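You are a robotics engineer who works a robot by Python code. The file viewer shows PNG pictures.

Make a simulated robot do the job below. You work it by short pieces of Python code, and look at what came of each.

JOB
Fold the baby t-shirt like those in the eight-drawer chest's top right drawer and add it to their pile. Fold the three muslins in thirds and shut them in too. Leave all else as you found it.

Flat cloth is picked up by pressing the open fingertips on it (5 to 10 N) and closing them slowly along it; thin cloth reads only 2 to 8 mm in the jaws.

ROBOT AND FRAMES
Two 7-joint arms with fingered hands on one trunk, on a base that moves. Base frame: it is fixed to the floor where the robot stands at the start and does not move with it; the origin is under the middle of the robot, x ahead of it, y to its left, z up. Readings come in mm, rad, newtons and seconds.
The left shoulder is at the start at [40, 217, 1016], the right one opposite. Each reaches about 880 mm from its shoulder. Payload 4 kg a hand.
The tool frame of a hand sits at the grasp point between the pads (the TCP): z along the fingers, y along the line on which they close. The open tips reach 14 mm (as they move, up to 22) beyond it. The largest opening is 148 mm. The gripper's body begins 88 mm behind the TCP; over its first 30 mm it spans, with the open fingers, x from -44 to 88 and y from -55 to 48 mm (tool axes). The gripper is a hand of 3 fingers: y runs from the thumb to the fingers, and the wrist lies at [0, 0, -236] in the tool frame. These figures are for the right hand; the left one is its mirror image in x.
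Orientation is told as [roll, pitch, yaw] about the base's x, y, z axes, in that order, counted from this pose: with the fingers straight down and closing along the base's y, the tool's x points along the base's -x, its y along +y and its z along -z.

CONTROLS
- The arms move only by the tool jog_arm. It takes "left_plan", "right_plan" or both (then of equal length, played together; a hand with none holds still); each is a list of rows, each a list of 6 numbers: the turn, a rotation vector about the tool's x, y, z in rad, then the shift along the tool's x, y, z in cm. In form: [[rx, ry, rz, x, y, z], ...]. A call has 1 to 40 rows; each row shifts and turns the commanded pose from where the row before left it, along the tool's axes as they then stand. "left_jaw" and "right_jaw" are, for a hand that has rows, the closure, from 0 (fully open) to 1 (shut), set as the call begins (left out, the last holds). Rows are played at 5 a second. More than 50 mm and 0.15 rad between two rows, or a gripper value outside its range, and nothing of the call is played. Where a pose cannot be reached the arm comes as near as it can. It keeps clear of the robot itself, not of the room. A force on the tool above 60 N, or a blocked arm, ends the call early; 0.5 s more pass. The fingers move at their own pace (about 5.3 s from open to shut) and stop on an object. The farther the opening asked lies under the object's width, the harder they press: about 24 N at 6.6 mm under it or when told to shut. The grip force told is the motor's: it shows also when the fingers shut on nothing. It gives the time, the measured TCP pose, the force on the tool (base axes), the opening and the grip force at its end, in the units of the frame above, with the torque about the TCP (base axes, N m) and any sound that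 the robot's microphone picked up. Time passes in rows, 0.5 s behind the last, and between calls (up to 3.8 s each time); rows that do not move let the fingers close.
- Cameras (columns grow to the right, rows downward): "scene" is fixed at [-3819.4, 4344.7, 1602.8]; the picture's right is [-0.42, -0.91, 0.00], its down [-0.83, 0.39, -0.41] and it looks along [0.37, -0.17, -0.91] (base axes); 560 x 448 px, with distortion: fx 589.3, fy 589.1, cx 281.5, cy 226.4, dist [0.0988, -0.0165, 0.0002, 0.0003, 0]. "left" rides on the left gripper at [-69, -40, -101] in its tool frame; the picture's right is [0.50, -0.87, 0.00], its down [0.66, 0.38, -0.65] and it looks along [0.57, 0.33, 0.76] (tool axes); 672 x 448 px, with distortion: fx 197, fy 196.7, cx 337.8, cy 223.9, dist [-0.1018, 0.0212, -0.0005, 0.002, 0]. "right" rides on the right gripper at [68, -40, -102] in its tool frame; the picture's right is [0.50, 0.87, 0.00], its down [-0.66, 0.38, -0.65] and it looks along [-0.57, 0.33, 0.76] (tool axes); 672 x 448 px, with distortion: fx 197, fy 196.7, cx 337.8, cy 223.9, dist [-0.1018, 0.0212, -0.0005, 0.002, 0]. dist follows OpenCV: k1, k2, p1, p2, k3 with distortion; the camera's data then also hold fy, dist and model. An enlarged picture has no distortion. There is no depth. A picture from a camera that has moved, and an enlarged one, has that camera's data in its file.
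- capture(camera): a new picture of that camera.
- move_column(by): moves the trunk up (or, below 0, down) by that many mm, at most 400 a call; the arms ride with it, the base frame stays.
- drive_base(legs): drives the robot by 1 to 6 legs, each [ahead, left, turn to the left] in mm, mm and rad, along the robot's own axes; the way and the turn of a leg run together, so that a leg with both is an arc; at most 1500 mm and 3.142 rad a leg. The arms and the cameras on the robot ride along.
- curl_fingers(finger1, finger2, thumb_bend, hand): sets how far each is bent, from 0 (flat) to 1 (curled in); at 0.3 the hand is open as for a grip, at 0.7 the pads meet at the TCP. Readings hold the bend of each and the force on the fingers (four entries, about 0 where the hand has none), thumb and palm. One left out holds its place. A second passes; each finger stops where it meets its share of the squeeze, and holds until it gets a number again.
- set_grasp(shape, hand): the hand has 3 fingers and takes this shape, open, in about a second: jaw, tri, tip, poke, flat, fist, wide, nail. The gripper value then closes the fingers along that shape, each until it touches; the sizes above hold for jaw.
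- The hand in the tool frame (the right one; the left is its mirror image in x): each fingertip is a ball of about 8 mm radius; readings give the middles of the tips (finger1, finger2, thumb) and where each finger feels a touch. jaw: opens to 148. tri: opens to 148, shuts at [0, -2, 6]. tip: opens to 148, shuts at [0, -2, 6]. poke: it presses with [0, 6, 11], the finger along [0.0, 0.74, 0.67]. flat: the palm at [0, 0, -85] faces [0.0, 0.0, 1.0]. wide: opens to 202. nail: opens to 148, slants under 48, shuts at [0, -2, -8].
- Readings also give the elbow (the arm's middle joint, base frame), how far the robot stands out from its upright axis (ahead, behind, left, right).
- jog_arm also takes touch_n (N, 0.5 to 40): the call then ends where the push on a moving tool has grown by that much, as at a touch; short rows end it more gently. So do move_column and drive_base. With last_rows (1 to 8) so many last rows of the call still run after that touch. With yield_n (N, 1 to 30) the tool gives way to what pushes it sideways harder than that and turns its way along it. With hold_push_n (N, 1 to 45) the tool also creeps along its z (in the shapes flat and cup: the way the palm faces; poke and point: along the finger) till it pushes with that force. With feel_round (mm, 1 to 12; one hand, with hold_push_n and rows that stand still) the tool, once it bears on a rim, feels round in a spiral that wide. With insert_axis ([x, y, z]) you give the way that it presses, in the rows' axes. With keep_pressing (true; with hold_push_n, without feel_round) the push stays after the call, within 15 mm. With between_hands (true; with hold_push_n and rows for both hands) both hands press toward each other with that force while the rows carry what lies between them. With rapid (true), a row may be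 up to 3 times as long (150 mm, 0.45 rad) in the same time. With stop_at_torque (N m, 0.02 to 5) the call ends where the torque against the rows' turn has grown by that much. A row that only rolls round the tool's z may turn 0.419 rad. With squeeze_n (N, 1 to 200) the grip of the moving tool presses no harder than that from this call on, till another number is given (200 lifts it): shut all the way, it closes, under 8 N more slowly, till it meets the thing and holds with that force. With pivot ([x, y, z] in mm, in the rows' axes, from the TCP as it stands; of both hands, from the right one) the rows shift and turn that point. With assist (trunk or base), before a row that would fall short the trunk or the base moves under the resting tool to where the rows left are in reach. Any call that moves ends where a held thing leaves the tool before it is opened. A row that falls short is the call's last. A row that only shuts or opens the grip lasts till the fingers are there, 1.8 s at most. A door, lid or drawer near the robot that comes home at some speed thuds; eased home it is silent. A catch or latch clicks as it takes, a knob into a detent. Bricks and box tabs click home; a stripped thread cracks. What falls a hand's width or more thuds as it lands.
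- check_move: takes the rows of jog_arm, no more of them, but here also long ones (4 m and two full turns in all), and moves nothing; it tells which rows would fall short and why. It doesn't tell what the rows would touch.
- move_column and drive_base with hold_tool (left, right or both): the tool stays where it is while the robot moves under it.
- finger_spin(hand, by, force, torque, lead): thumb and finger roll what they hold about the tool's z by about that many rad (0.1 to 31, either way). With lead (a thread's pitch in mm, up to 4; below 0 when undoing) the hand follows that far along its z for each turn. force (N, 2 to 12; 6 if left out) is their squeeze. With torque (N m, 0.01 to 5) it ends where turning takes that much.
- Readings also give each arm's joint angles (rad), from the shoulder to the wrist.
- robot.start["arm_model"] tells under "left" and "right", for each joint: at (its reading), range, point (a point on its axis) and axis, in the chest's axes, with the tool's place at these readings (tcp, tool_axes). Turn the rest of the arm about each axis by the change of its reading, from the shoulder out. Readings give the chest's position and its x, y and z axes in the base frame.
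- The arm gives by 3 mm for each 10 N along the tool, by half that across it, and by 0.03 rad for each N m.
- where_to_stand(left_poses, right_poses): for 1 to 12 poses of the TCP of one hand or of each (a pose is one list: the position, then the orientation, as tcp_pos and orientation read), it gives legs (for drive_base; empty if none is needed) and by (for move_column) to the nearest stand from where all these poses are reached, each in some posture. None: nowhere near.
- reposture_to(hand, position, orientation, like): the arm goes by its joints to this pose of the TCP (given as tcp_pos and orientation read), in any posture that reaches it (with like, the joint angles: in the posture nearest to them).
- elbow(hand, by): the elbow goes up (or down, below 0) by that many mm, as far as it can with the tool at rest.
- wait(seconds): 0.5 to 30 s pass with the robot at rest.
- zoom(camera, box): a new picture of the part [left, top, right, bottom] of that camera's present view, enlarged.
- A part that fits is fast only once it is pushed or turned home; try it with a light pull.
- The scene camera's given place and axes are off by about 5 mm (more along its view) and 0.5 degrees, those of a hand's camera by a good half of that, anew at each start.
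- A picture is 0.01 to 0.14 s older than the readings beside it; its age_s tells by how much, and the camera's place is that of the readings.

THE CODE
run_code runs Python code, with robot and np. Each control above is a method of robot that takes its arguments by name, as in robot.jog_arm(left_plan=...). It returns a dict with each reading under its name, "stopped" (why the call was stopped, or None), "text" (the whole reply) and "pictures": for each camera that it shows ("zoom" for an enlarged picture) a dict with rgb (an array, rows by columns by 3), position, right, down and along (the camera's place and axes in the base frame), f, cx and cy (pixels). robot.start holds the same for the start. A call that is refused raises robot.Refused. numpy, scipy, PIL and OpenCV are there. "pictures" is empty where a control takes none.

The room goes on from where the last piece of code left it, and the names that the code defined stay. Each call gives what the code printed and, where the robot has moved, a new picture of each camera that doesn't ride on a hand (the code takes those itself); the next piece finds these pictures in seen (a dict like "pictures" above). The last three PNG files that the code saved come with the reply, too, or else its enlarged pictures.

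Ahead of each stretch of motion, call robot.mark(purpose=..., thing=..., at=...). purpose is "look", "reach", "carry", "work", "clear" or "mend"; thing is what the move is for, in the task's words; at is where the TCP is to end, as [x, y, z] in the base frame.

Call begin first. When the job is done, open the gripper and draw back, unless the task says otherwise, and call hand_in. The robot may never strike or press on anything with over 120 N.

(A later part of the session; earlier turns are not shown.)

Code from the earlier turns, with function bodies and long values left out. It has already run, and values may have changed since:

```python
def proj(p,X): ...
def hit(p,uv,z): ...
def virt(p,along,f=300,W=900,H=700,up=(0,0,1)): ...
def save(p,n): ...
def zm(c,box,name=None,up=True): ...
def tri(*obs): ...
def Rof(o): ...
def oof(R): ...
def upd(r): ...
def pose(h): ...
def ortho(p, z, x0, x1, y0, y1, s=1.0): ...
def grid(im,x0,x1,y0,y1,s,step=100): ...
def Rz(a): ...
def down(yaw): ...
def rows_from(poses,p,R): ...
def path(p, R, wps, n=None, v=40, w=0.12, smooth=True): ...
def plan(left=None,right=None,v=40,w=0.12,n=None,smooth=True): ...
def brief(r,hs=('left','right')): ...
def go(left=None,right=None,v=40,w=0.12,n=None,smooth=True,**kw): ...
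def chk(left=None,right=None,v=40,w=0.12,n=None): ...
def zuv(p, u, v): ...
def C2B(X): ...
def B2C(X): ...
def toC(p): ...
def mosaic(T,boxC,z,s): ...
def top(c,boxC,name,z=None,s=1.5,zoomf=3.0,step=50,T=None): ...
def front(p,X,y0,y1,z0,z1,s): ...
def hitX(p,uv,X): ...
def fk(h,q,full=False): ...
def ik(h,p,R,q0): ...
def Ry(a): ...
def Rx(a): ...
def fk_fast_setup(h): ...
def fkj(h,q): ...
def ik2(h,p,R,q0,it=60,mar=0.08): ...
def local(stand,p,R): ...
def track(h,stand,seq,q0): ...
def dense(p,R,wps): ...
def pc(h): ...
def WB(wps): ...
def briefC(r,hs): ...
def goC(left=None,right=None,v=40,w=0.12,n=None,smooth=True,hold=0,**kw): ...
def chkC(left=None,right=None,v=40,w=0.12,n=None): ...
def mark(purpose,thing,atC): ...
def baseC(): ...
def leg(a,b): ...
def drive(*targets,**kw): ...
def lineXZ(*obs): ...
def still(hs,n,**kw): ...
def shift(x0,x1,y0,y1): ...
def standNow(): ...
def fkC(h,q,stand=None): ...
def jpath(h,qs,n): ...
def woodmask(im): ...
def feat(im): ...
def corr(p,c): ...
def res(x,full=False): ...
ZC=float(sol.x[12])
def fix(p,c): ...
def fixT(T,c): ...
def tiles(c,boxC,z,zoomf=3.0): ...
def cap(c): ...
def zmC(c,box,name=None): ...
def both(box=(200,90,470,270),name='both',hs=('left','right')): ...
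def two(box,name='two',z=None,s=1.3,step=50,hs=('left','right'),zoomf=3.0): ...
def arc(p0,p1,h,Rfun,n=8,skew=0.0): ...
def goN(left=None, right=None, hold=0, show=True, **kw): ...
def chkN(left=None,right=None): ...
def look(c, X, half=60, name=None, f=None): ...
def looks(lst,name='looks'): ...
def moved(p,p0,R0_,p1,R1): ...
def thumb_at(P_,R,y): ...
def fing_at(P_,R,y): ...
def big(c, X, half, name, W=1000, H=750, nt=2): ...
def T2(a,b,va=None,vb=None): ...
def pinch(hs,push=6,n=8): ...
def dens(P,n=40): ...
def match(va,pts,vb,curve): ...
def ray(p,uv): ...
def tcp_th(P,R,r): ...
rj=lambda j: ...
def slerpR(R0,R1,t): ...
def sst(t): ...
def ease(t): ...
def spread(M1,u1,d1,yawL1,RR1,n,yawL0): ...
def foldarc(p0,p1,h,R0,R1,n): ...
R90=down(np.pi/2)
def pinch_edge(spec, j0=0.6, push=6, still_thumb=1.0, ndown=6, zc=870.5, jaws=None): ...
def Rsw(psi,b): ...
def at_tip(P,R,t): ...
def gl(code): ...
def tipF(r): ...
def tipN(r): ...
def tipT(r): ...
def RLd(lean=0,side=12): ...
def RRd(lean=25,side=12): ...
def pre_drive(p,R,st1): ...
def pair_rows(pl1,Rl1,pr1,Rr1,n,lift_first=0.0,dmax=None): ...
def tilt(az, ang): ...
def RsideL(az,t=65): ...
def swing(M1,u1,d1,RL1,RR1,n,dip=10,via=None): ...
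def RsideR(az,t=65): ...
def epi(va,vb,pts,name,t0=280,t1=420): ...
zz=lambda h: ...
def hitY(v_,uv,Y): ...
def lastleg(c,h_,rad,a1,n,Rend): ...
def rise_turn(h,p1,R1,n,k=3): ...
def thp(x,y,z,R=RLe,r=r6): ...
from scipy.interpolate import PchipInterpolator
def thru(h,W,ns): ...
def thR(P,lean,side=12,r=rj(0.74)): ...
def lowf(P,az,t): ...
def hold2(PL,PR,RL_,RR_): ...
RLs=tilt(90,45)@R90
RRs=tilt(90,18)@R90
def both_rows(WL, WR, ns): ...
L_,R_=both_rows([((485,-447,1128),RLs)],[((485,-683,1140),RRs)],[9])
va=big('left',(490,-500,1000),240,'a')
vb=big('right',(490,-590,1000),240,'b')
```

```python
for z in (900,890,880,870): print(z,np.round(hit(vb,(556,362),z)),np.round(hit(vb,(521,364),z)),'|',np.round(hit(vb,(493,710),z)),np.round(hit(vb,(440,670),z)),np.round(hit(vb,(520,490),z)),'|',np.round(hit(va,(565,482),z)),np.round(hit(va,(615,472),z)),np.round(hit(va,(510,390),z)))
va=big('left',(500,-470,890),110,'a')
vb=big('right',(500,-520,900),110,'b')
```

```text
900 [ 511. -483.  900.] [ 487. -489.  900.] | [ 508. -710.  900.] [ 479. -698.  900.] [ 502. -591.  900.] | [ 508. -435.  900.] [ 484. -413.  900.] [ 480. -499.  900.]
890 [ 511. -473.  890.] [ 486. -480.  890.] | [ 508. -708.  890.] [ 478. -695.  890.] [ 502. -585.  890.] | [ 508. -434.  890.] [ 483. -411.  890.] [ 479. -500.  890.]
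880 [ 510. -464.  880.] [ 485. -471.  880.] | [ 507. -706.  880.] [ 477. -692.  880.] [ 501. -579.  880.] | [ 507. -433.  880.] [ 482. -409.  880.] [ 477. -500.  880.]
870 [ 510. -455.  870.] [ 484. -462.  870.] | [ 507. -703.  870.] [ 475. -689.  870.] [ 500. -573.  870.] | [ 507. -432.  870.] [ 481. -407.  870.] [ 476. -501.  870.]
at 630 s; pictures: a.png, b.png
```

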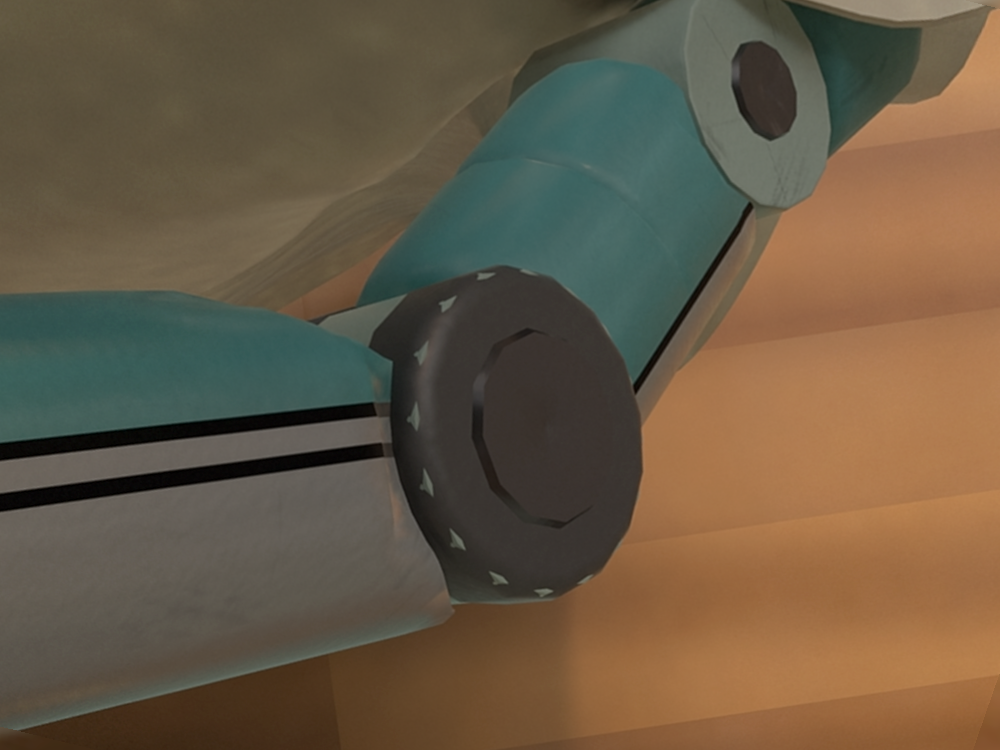

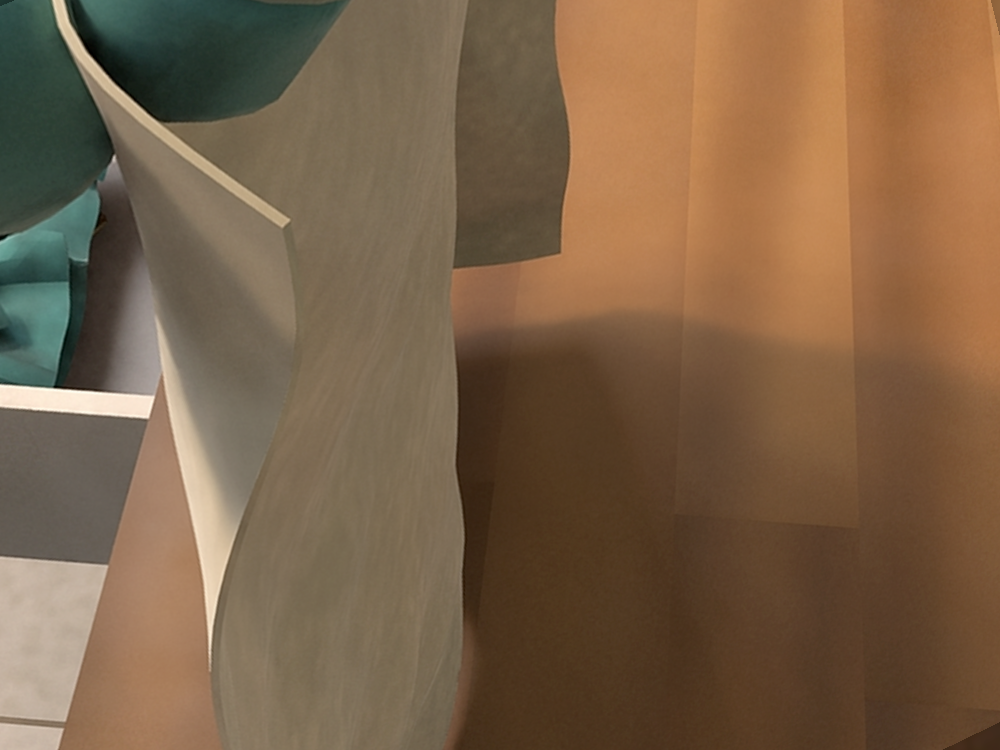

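```python
RLs=Rz(np.radians(35))@tilt(90,42)@R90;RRs=Rz(np.radians(-28))@tilt(90,8)@R90
L_,R_=both_rows([((480,-447,1122),RLs)],[((480,-683,1132),RRs)],[8])
if chkN(left=L_,right=R_):
    r=goN(left=L_,right=R_,hold=2)
```

```text
every row is in reach
t 632.1   baseC [ 139. -702.] 0.322 cz 1149.3
  left [ 482.8 -450.6 1125.7] [-2.000e-03 -7.350e-01  2.185e+00] F [ 0.1 -1.   1.1] gap 0.0 grip 14.7 ff [0.1, 0.0, 0.0, 0.0, 0.0, 0.0] q [ 2.32  0.07 -2.13  1.61 -1.82  2.46  0.49] el [ 374. -398. 1388.]
  right [ 479.1 -683.2 1138.1] [-0.    -0.138  1.086] F [-0.   1.   0.8] gap 0.0 grip 14.5 ff [0.1, 0.0, 0.0, 0.0, 0.0, 0.0] q [ 2.18  0.56 -1.44  2.18 -1.6   1.87  1.88] el [ 551. -974. 1339.]
  >> left_mean force: [0.49, -0.7, 1.14]
  >> right_mean force: [-0.15, 0.98, 0.77]
at 632 s; pictures: scene
```

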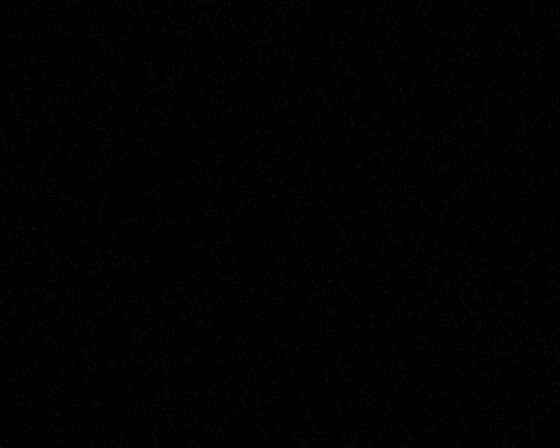

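```python
va=big('left',(485,-500,960),200,'a')
vb=big('right',(485,-590,960),220,'b')
```

```text
at 632 s; pictures: a.png, b.png
```

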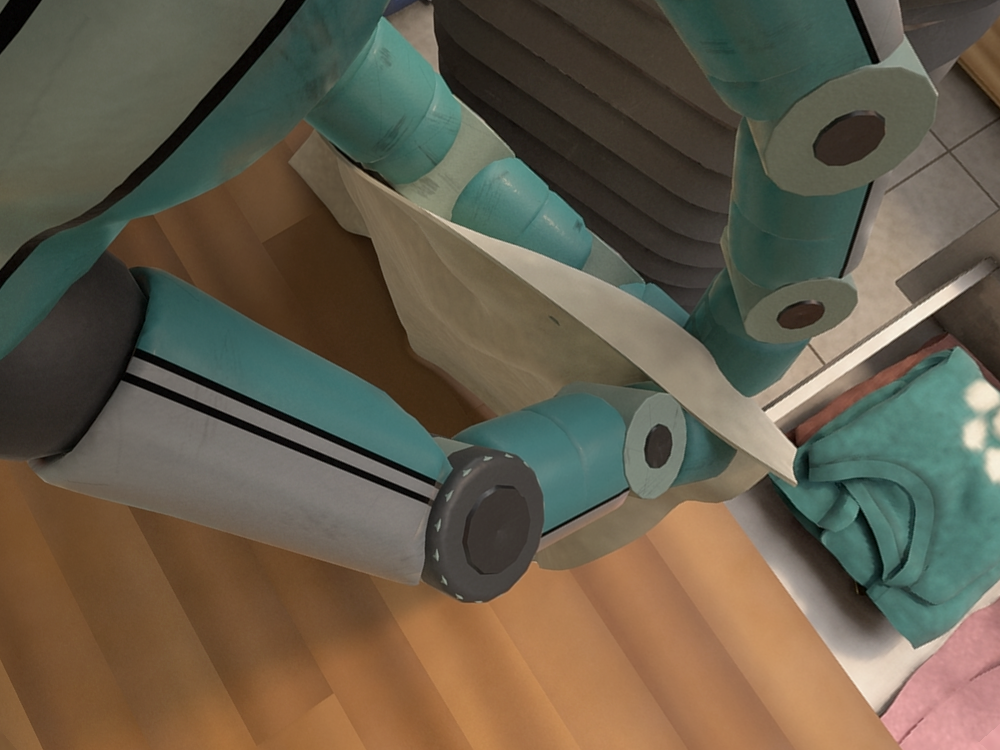

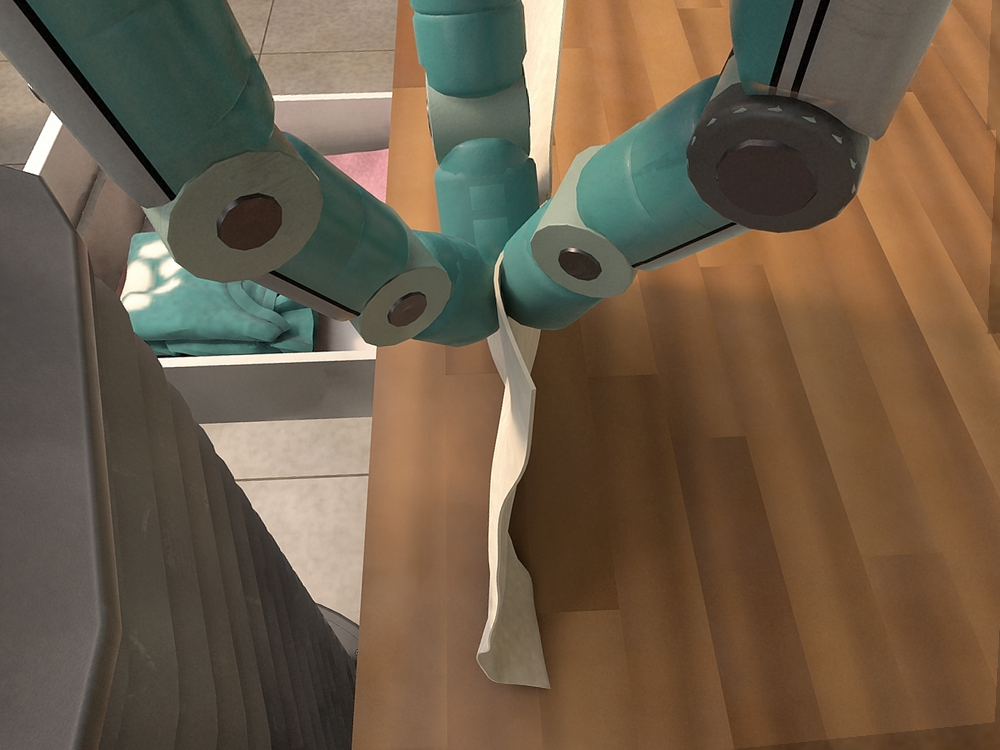

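```python
print(tri((va,(289,162)),(vb,(549,688))))
for uv in [(289,162),(345,228),(372,238),(412,352),(490,415),(538,566),(580,565),(640,535),(680,503)]: print(uv,np.round(hit(va,uv,876)),np.round(hit(va,uv,866)))
for uv in [(549,688),(490,680),(477,657),(530,575),(510,535)]: print(uv,np.round(hit(vb,uv,876)))
va=big('left',(495,-460,880),70,'a')
```

```text
(array([ 502.80358918, -698.53527989,  854.05828554]), [0.22384278893929452, 0.22384278893943152])
(289, 162) [ 504. -684.  876.] [ 503. -691.  866.]
(345, 228) [ 498. -633.  876.] [ 497. -638.  866.]
(372, 238) [ 489. -619.  876.] [ 488. -624.  866.]
(412, 352) [ 505. -553.  876.] [ 504. -556.  866.]
(490, 415) [ 489. -503.  876.] [ 488. -504.  866.]
(538, 566) [ 511. -428.  876.] [ 510. -427.  866.]
(580, 565) [ 494. -417.  876.] [ 493. -416.  866.]
(640, 535) [ 461. -412.  876.] [ 459. -411.  866.]
(680, 503) [ 435. -414.  876.] [ 433. -413.  866.]
(549, 688) [ 501. -703.  876.]
(490, 680) [ 475. -698.  876.]
(477, 657) [ 470. -688.  876.]
(530, 575) [ 497. -651.  876.]
(510, 535) [ 488. -630.  876.]
at 632 s; pictures: a.png
```

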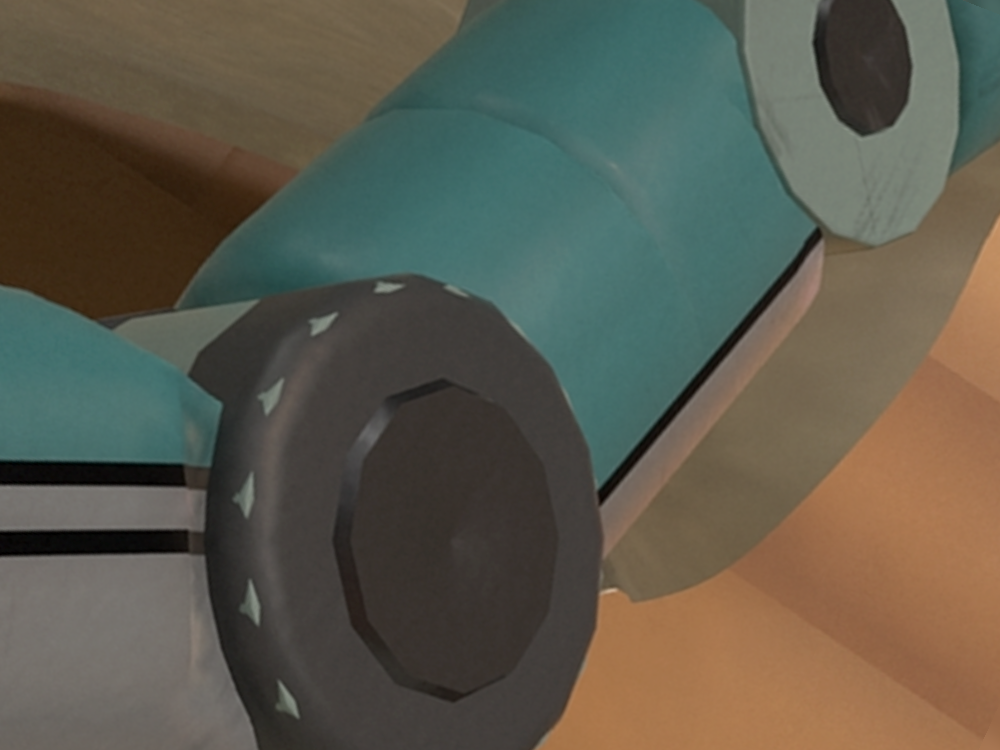

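```python
va=big('left',(495,-630,865),110,'a')
vb=big('right',(490,-665,865),70,'b')
```

```text
at 632 s; pictures: a.png, b.png
```

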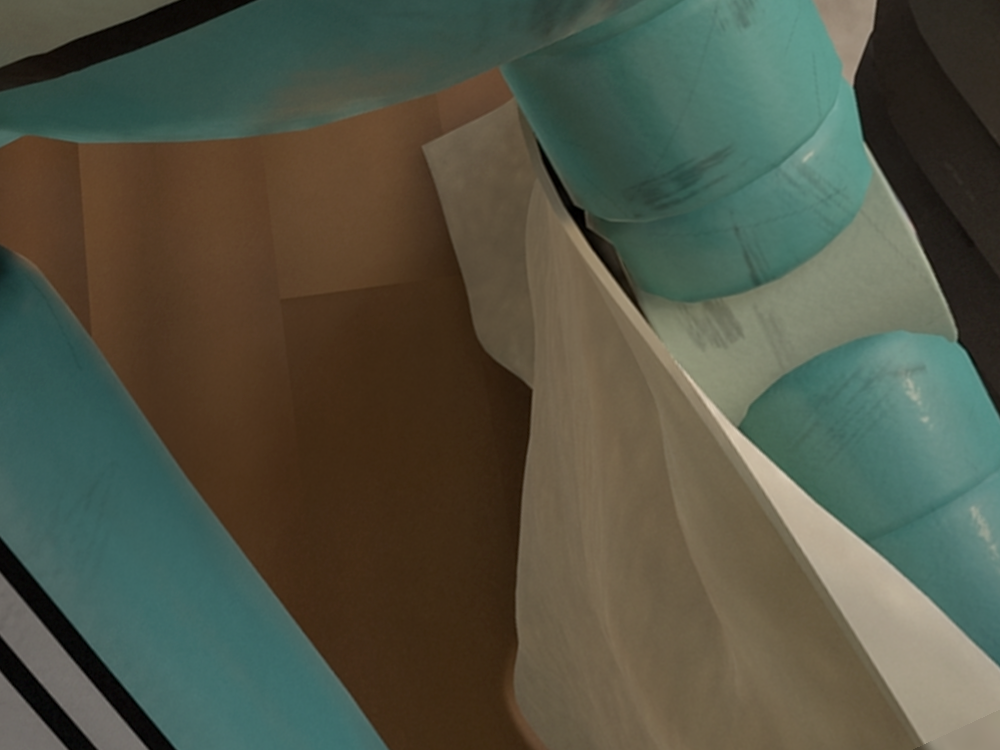

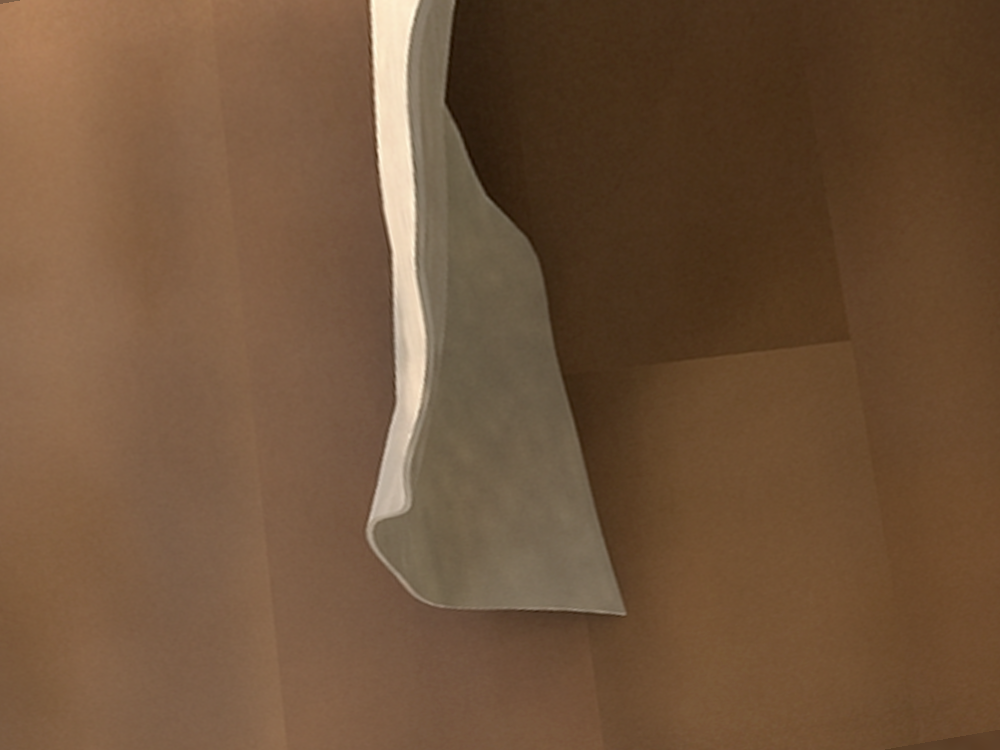

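```python
def PP(x,hR,dL=30,xl=None,yc=-565,dy=234): return (x if xl is None else xl,yc+dy/2,ZC+hR-dL),(x,yc-dy/2,ZC+hR)
def zrows(seq,ns,Rs=None):
    WL=[];WR=[]
    for k,(a_,b_) in enumerate(seq):
        Ra,Rb=(RLs,RRs) if Rs is None else Rs[k]
        WL.append((a_,Ra));WR.append((b_,Rb))
    return both_rows(WL,WR,ns)
L_,R_=zrows([PP(500,306,dL=27),PP(590,314),PP(668,304),PP(655,281),PP(610,248),PP(520,202)],[3,5,7,4,4,7])
print([round(np.linalg.norm(a[0]+a[1][:,2]*6-b[0]-b[1][:,2]*6)) for a,b in zip(L_,R_)])
mark('work','cream muslin',(520,-565,ZC+200))
if chkN(left=L_,right=R_):
    r=goN(left=L_,right=R_,hold=1)
    T=two((470,720,-760,-370),s=1.7)
```

```text
[235, 235, 236, 236, 236, 236, 236, 236, 236, 236, 236, 236, 236, 236, 236, 236, 236, 236, 236, 236, 236, 236, 236, 236, 236, 236, 236, 236, 236, 236]
left hand would fall short: row 11, 12, 13, 14 (row 11: joint 3, 6 at its end (1 is at the shoulder); short by 12.0 mm and 0.0 rad; another posture of the arm reaches the last pose; with assist the robot looks for a place from which the rows are in reach)
at 632 s; pictures: scene
```

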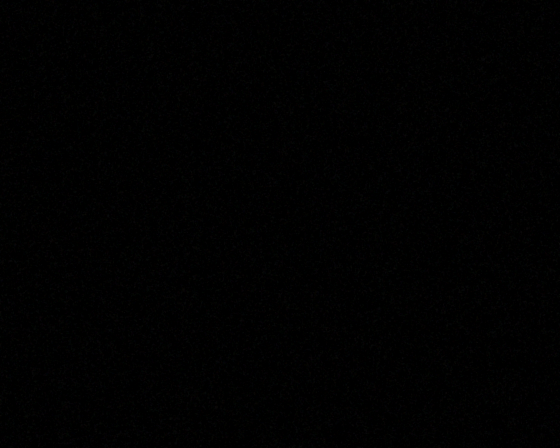

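```python
RLs0=RLs
for tw in (28,22,16):
    RLs=Rz(np.radians(tw))@tilt(90,42)@R90
    Rs=[(slerpR(RLs0,RLs,0.3),RRs),(RLs,RRs)]+[(RLs,RRs)]*4
    L_,R_=zrows([PP(497,306,dL=27),PP(575,313),PP(648,304),PP(636,281),PP(592,248),PP(502,202)],[3,5,7,4,4,7],Rs)
    if chkN(left=L_,right=R_):
        print(tw)
        r=goN(left=L_,right=R_,hold=1)
        T=two((450,700,-760,-370),s=1.7)
        break
```

```text
every row is in reach
28
t 638.7   baseC [ 139. -702.] 0.322 cz 1148.5
  left [ 503.9 -451.8 1031.1] [-0.004 -0.73   2.059] F [0.5 0.1 1.2] gap 0.0 grip 15.3 ff [0.1, 0.0, 0.0, 0.0, 0.1, 0.0] q [ 2.02  0.1  -1.98  1.68 -2.12  2.5   0.59] el [ 425. -371. 1298.]
  right [ 502.2 -682.9 1062.3] [-0.005 -0.145  1.079] F [-0.3 -0.2 -0.2] gap 0.0 grip 15.2 ff [0.0, 0.0, 0.0, 0.1, 0.1, 0.1] q [ 2.03  0.59 -1.53  2.28 -1.76  1.76  1.97] el [ 574. -975. 1291.]
at 639 s; pictures: scene, two.png
```

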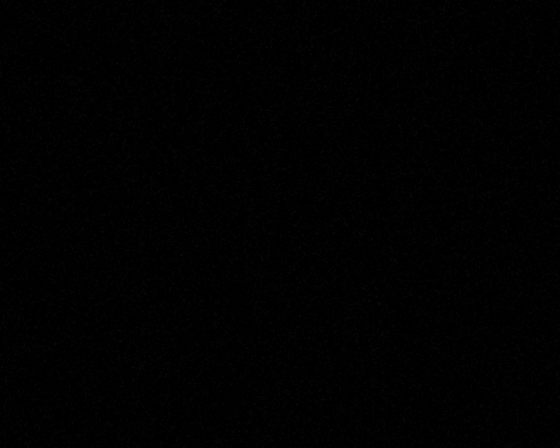

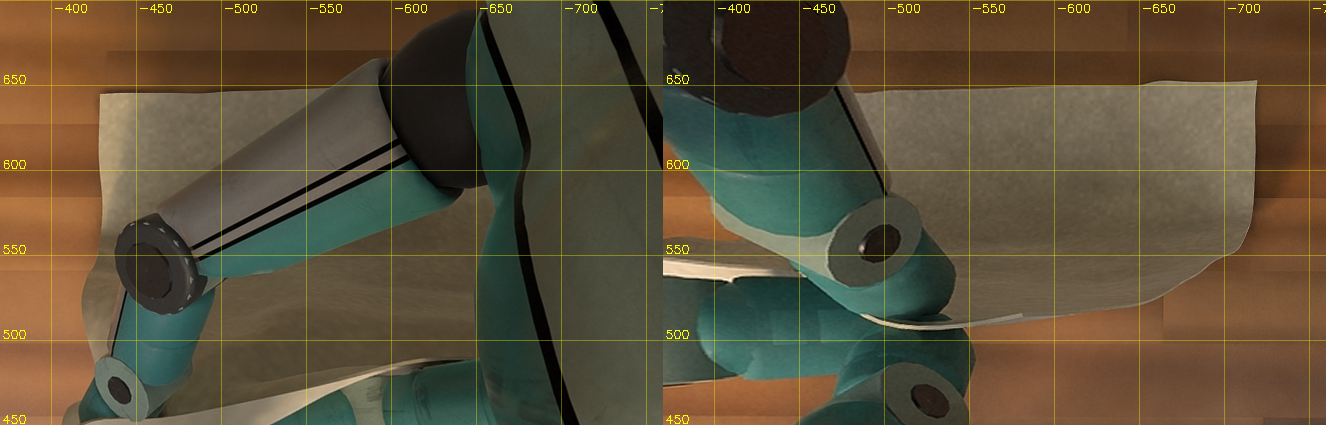

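```python
RLs=Rz(np.radians(20))@tilt(90,40)@R90;RRs=Rz(np.radians(-15))@tilt(90,8)@R90
L_,R_=zrows([PP(553,198,xl=548,yc=-567)],[6])
if chkN(left=L_,right=R_):
    r=goN(left=L_,right=R_,hold=1)
    T=two((480,700,-760,-380),s=1.7)
    va=big('left',(570,-440,880),90,'a')
    vb=big('right',(570,-705,880),90,'b')
```

```text
every row is in reach
t 640.8   baseC [ 139. -702.] 0.322 cz 1148.5
  left [ 549.1 -454.  1027. ] [ 0.002 -0.7    1.918] F [-0.1  0.2  1.3] gap 0.0 grip 15.1 ff [0.0, 0.0, 0.1, 0.0, 0.0, 0.0] q [ 2.02  0.04 -2.01  1.56 -2.14  2.4   0.44] el [ 431. -390. 1298.]
  right [ 552.9 -685.1 1057.8] [ 0.002 -0.14   1.309] F [-0.   0.3  0.7] gap 0.0 grip 15.1 ff [0.0, 0.0, 0.0, 0.0, 0.0, 0.0] q [ 2.01  0.65 -1.61  2.13 -1.76  1.75  1.52] el [ 574. -994. 1279.]
at 641 s; pictures: scene, two.png, a.png, b.png
```

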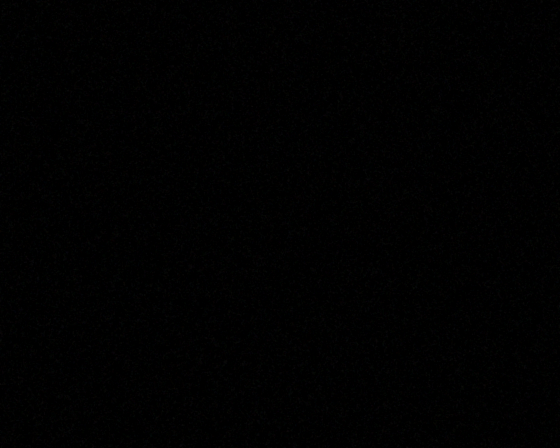

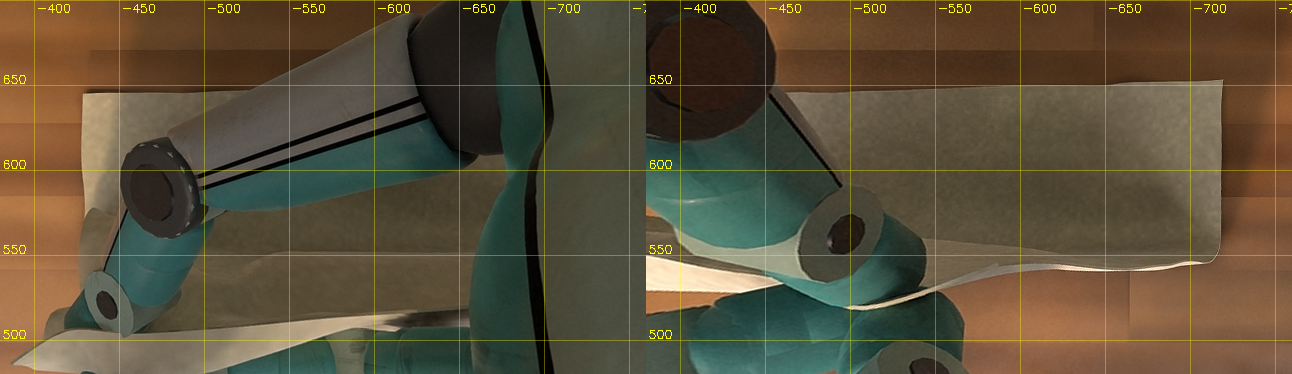

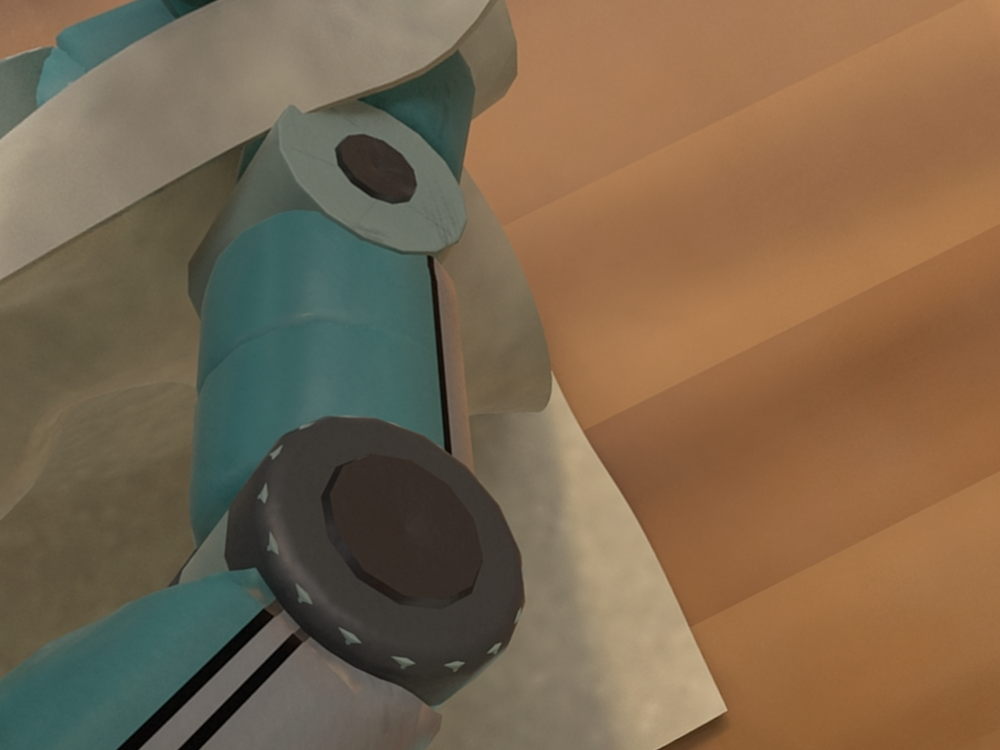

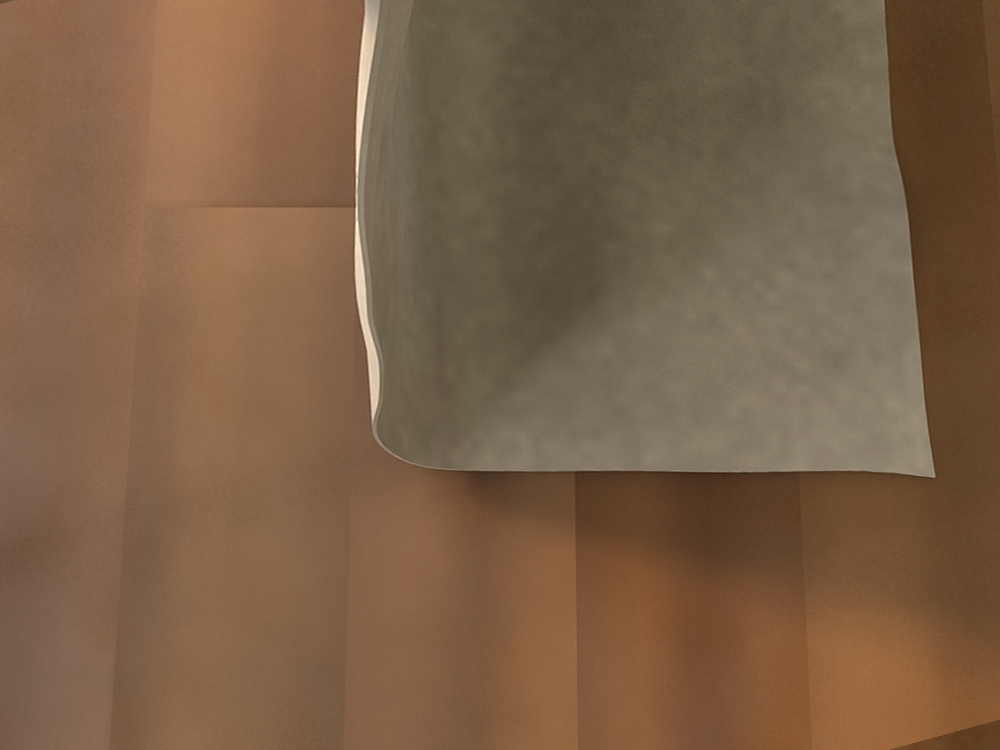

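```python
RLs2=Rz(np.radians(15))@tilt(90,36)@R90;RRs2=Rz(np.radians(-10))@tilt(90,6)@R90
Rs=[(RLs,RRs),(slerpR(RLs,RLs2,.5),slerpR(RRs,RRs2,.5)),(RLs2,RRs2)]
L_,R_=zrows([PP(567,211,xl=561,yc=-567),PP(609,168,xl=602,yc=-568),PP(648,117,xl=641,yc=-568)],[3,5,7],Rs)
mark('work','cream muslin',(645,-568,ZC+110))
if chkN(left=L_,right=R_):
    r=goN(left=L_,right=R_,hold=1)
    T=two((500,720,-760,-380),s=1.7)
    va=big('left',(610,-440,875),90,'a')
    vb=big('right',(610,-705,875),90,'b')
```

```text
every row is in reach
t 644.6   baseC [ 139. -702.] 0.322 cz 1148.5
  left [ 642.4 -454.4  945.7] [-0.    -0.63   1.833] F [0.2 0.1 1.8] gap 0.0 grip 14.1 ff [0.0, 0.0, 0.1, 0.0, 0.1, 0.0] q [ 1.82 -0.08 -2.08  1.16 -2.19  2.19  0.29] el [ 463. -425. 1225.]
  right [ 647.9 -685.8  977.9] [-0.004 -0.105  1.395] F [-0.5  0.6  1.1] gap 0.0 grip 15.2 ff [0.0, 0.0, 0.1, 0.0, 0.0, 0.0] q [ 1.86  0.64 -1.76  1.86 -1.88  1.66  1.19] el [ 592. -986. 1231.]
at 645 s; pictures: scene, two.png, a.png, b.png
```

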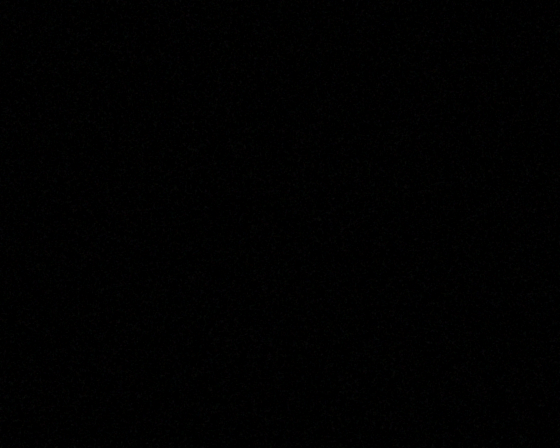

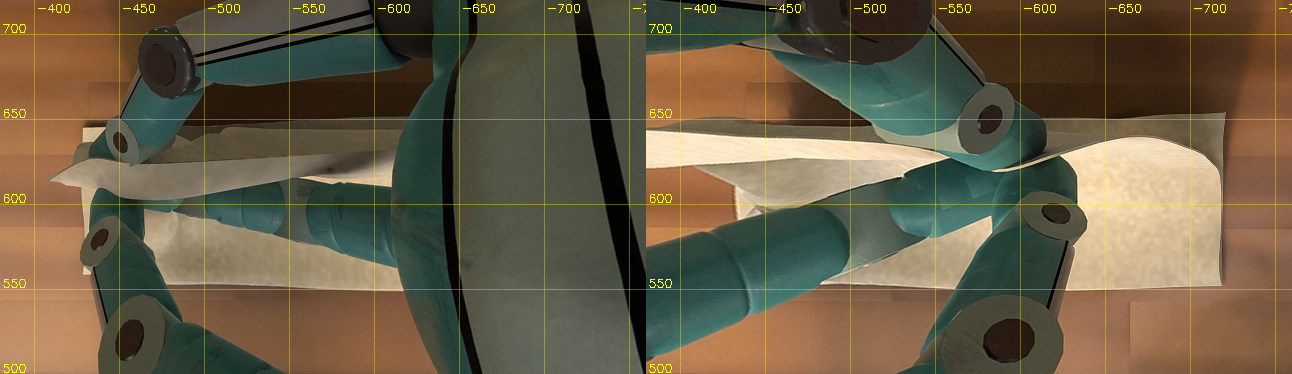

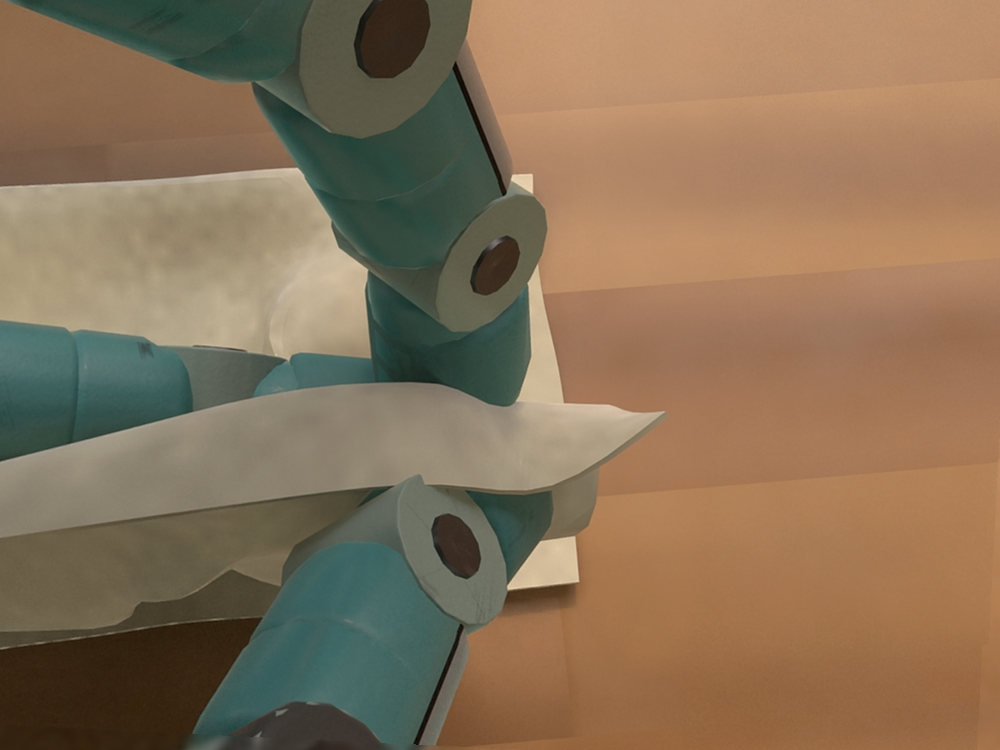

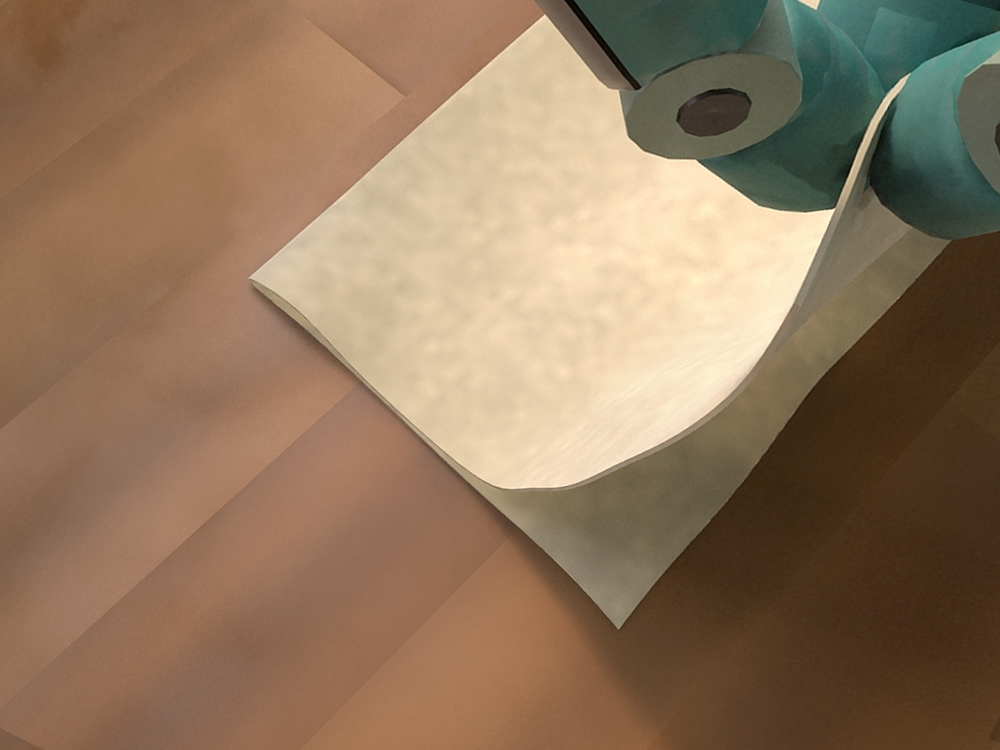

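```python
def hitX(v,uv,x):
    d=ray(v,uv);return v['position']+d*(x-v['position'][0])/d[0]
print(vb['position'],va['position'])
for uv in [(793,308),(905,76),(870,140),(765,358),(700,425),(580,485),(510,488),(250,278),(619,628)]:
    print(uv,[np.round(hitY(vb,uv,y)) for y in (-700,-710,-718)])
for uv in [(665,412),(540,492),(420,482),(0,535),(598,470),(590,530),(533,175),(578,582),(230,570),(100,628)]:
    print(uv,[np.round(hit(va,uv,z)) for z in (860,880,900,920,940,960)])
```

```text
[ 672.2534498  -770.64119744 1070.05194411] [ 682.76170385 -446.46366456 1069.21454358]
(793, 308) [array([ 652., -700.,  948.]), array([ 655., -710.,  965.]), array([ 657., -718.,  979.])]
(905, 76) [array([ 652., -700.,  990.]), array([ 655., -710., 1001.]), array([ 657., -718., 1010.])]
(870, 140) [array([ 652., -700.,  980.]), array([ 655., -710.,  993.]), array([ 657., -718., 1003.])]
(765, 358) [array([ 651., -700.,  934.]), array([ 654., -710.,  953.]), array([ 657., -718.,  969.])]
(700, 425) [array([ 647., -700.,  904.]), array([ 650., -710.,  927.]), array([ 653., -718.,  946.])]
(580, 485) [array([ 628., -700.,  840.]), array([ 634., -710.,  873.]), array([ 639., -718.,  899.])]
(510, 488) [array([ 609., -700.,  801.]), array([ 618., -710.,  839.]), array([ 625., -718.,  870.])]
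(250, 278) [array([ 510., -700.,  783.]), array([ 533., -710.,  824.]), array([ 552., -718.,  856.])]
(619, 628) [array([ 647., -700.,  770.]), array([ 650., -710.,  812.]), array([ 653., -718.,  846.])]
(665, 412) [array([ 615., -409.,  860.]), array([ 621., -412.,  880.]), array([ 628., -416.,  900.]), array([ 634., -420.,  920.]), array([ 641., -423.,  940.]), array([ 647., -427.,  960.])]
(540, 492) [array([ 628., -434.,  860.]), array([ 634., -435.,  880.]), array([ 639., -436.,  900.]), array([ 644., -438.,  920.]), array([ 649., -439.,  940.]), array([ 654., -440.,  960.])]
(420, 482) [array([ 624., -456.,  860.]), array([ 630., -455.,  880.]), array([ 636., -454.,  900.]), array([ 641., -453.,  920.]), array([ 647., -453.,  940.]), array([ 652., -452.,  960.])]
(0, 535) [array([ 628., -534.,  860.]), array([ 633., -526.,  880.]), array([ 638., -517.,  900.]), array([ 643., -509.,  920.]), array([ 649., -501.,  940.]), array([ 654., -492.,  960.])]
(598, 470) [array([ 625., -423.,  860.]), array([ 631., -425.,  880.]), array([ 636., -427.,  900.]), array([ 642., -430.,  920.]), array([ 647., -432.,  940.]), array([ 653., -434.,  960.])]
(590, 530) [array([ 636., -426.,  860.]), array([ 641., -428.,  880.]), array([ 645., -430.,  900.]), array([ 650., -432.,  920.]), array([ 654., -434.,  940.]), array([ 659., -436.,  960.])]
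(533, 175) [array([ 561., -429.,  860.]), array([ 572., -430.,  880.]), array([ 584., -432.,  900.]), array([ 596., -434.,  920.]), array([ 607., -436.,  940.]), array([ 619., -437.,  960.])]
(578, 582) [array([ 646., -429.,  860.]), array([ 649., -431.,  880.]), array([ 653., -432.,  900.]), array([ 656., -434.,  920.]), array([ 660., -436.,  940.]), array([ 663., -437.,  960.])]
(230, 570) [array([ 638., -492.,  860.]), array([ 642., -488.,  880.]), array([ 646., -483.,  900.]), array([ 651., -479.,  920.]), array([ 655., -475.,  940.]), array([ 659., -470.,  960.])]
(100, 628) [array([ 646., -515.,  860.]), array([ 650., -509.,  880.]), array([ 653., -502.,  900.]), array([ 657., -495.,  920.]), array([ 660., -489.,  940.]), array([ 664., -482.,  960.])]
at 645 s; pictures: none, as the robot has not moved
```

```python
def RLz(f): return tilt(0,22*f)@Rz(np.radians(15*(1-f)))@tilt(90,36-10*f)@R90
def RRz(f): return tilt(0,24*f)@Rz(np.radians(-10*(1-f)))@tilt(90,6*(1-f))@R90
WL=[((640,-452,935),RLz(0.03)),((626,-453,931),RLz(.25)),((605,-455,918),RLz(.55)),((588,-456,899),RLz(.85)),((580,-457,885),RLz(1))]
WR=[((646,-686,965),RRz(0.03)),((624,-688,959),RRz(.25)),((594,-690,939),RRz(.55)),((571,-692,908),RRz(.85)),((563,-693,883),RRz(1))]
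L_,R_=both_rows(WL,WR,[2,3,3,3,4])
print([round(np.linalg.norm(a[0]+a[1][:,2]*6-b[0]-b[1][:,2]*6)) for a,b in zip(L_,R_)])
mark('work','cream muslin',(571,-575,888))
if chkN(left=L_,right=R_):
    r=goN(left=L_,right=R_,hold=1)
    T=two((500,720,-760,-380),s=1.7)
    va=big('left',(600,-455,872),90,'a')
    vb=big('right',(595,-690,872),90,'b')
```

```text
[236, 236, 236, 236, 237, 237, 236, 236, 236, 237, 237, 237, 237, 237, 237]
every row is in reach
t 648.9   baseC [ 139. -702.] 0.322 cz 1149.1
  left [ 578.4 -459.9  890.5] [-0.424 -0.419  1.754] F [-0.3 -0.6  1.4] gap 0.0 grip 15.4 ff [0.1, 0.1, 0.0, 0.0, 0.0, 0.2] q [ 1.75  0.24 -2.    2.03 -2.62  1.94  0.98] el [ 431. -317. 1202.]
  right [ 559.9 -692.9  889. ] [-0.41   0.     1.574] F [-0.5 -0.5  0.4] gap 0.0 grip 15.0 ff [0.0, 0.0, 0.0, 0.0, 0.1, 0.1] q [ 1.8   0.42 -2.02  2.41 -2.54  1.76  1.82] el [ 606. -907. 1217.]
at 649 s; pictures: scene, two.png, a.png, b.png
```

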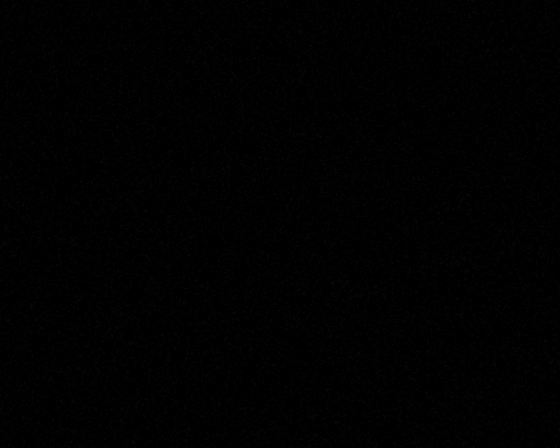

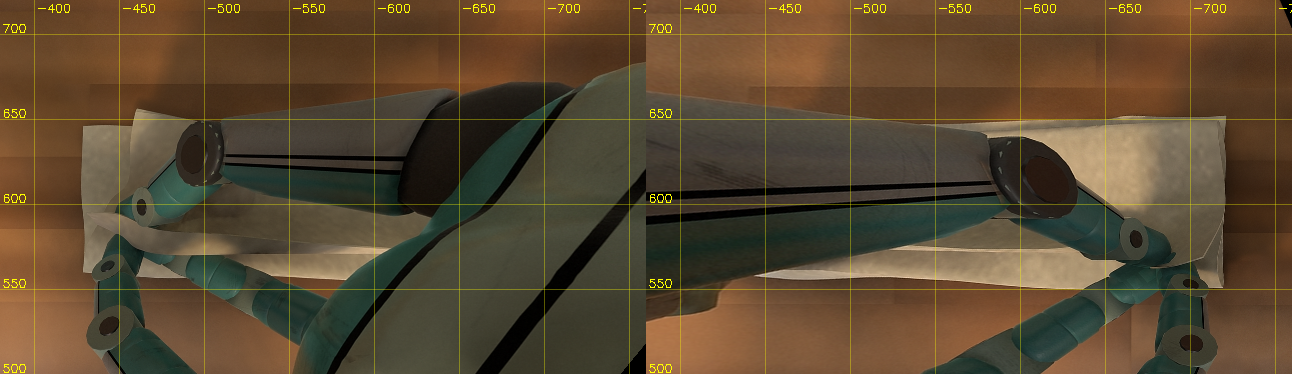

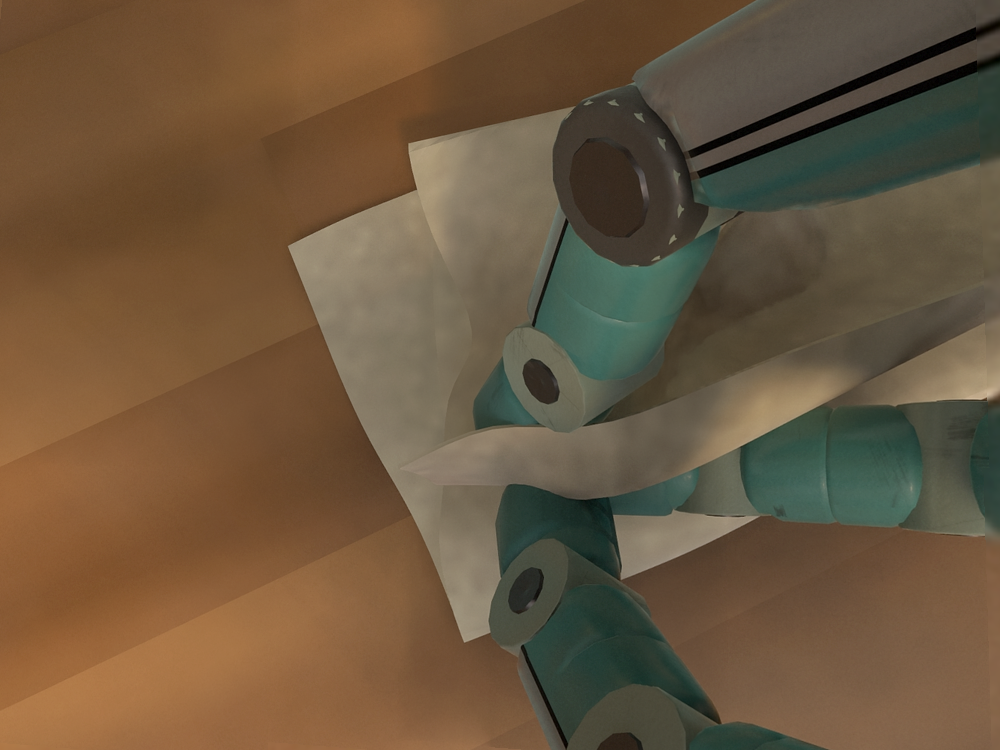

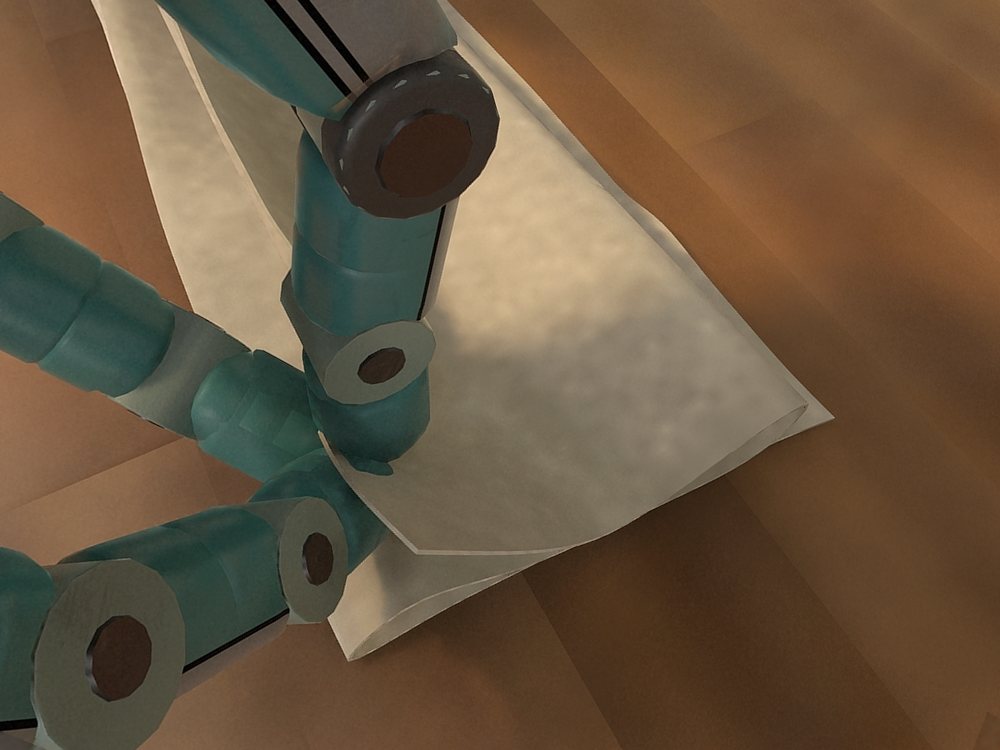

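```python
pl,Rl=pc('left');pr,Rr=pc('right')
Rl2=tilt(0,18)@tilt(90,6)@R90
n=10
L_=[(pl+np.array([-32,2,-1])*ease(i/n),slerpR(Rl,Rl2,ease(i/n))) for i in range(1,n+1)]
R_=[(pr+np.array([-24,0,1])*ease(i/n),Rr) for i in range(1,n+1)]
mark('clear','cream muslin',L_[-1][0])
if chkN(left=L_,right=R_):
    r=goN(left=L_,right=R_,left_jaw=0.68,right_jaw=0.68,squeeze_n=200)
    T=two((500,720,-760,-380),s=1.7)
    va=big('left',(600,-465,868),90,'a')
    vb=big('right',(595,-690,868),90,'b')
```

```text
every row is in reach
t 652.0   baseC [ 139. -702.] 0.322 cz 1149.1
  left [ 546.5 -457.2  889.8] [-0.314 -0.098  1.599] F [ 0.1 -0.2  0.4] gap 48.6 grip 0.0 ff [0.0, 0.1, 0.1, 0.1, 0.0, 0.0] q [ 1.66  0.54 -1.8   2.17 -2.46  1.68  0.87] el [ 370. -229. 1171.]
  right [ 535.8 -692.3  889.4] [-0.41   0.002  1.574] F [-0.4 -0.3  1. ] gap 47.0 grip 0.0 ff [0.0, 0.0, 0.0, 0.1, 0.0, 0.2] q [ 1.79  0.37 -2.    2.47 -2.56  1.82  1.89] el [ 606. -889. 1215.]
at 652 s; pictures: scene, two.png, a.png, b.png
```

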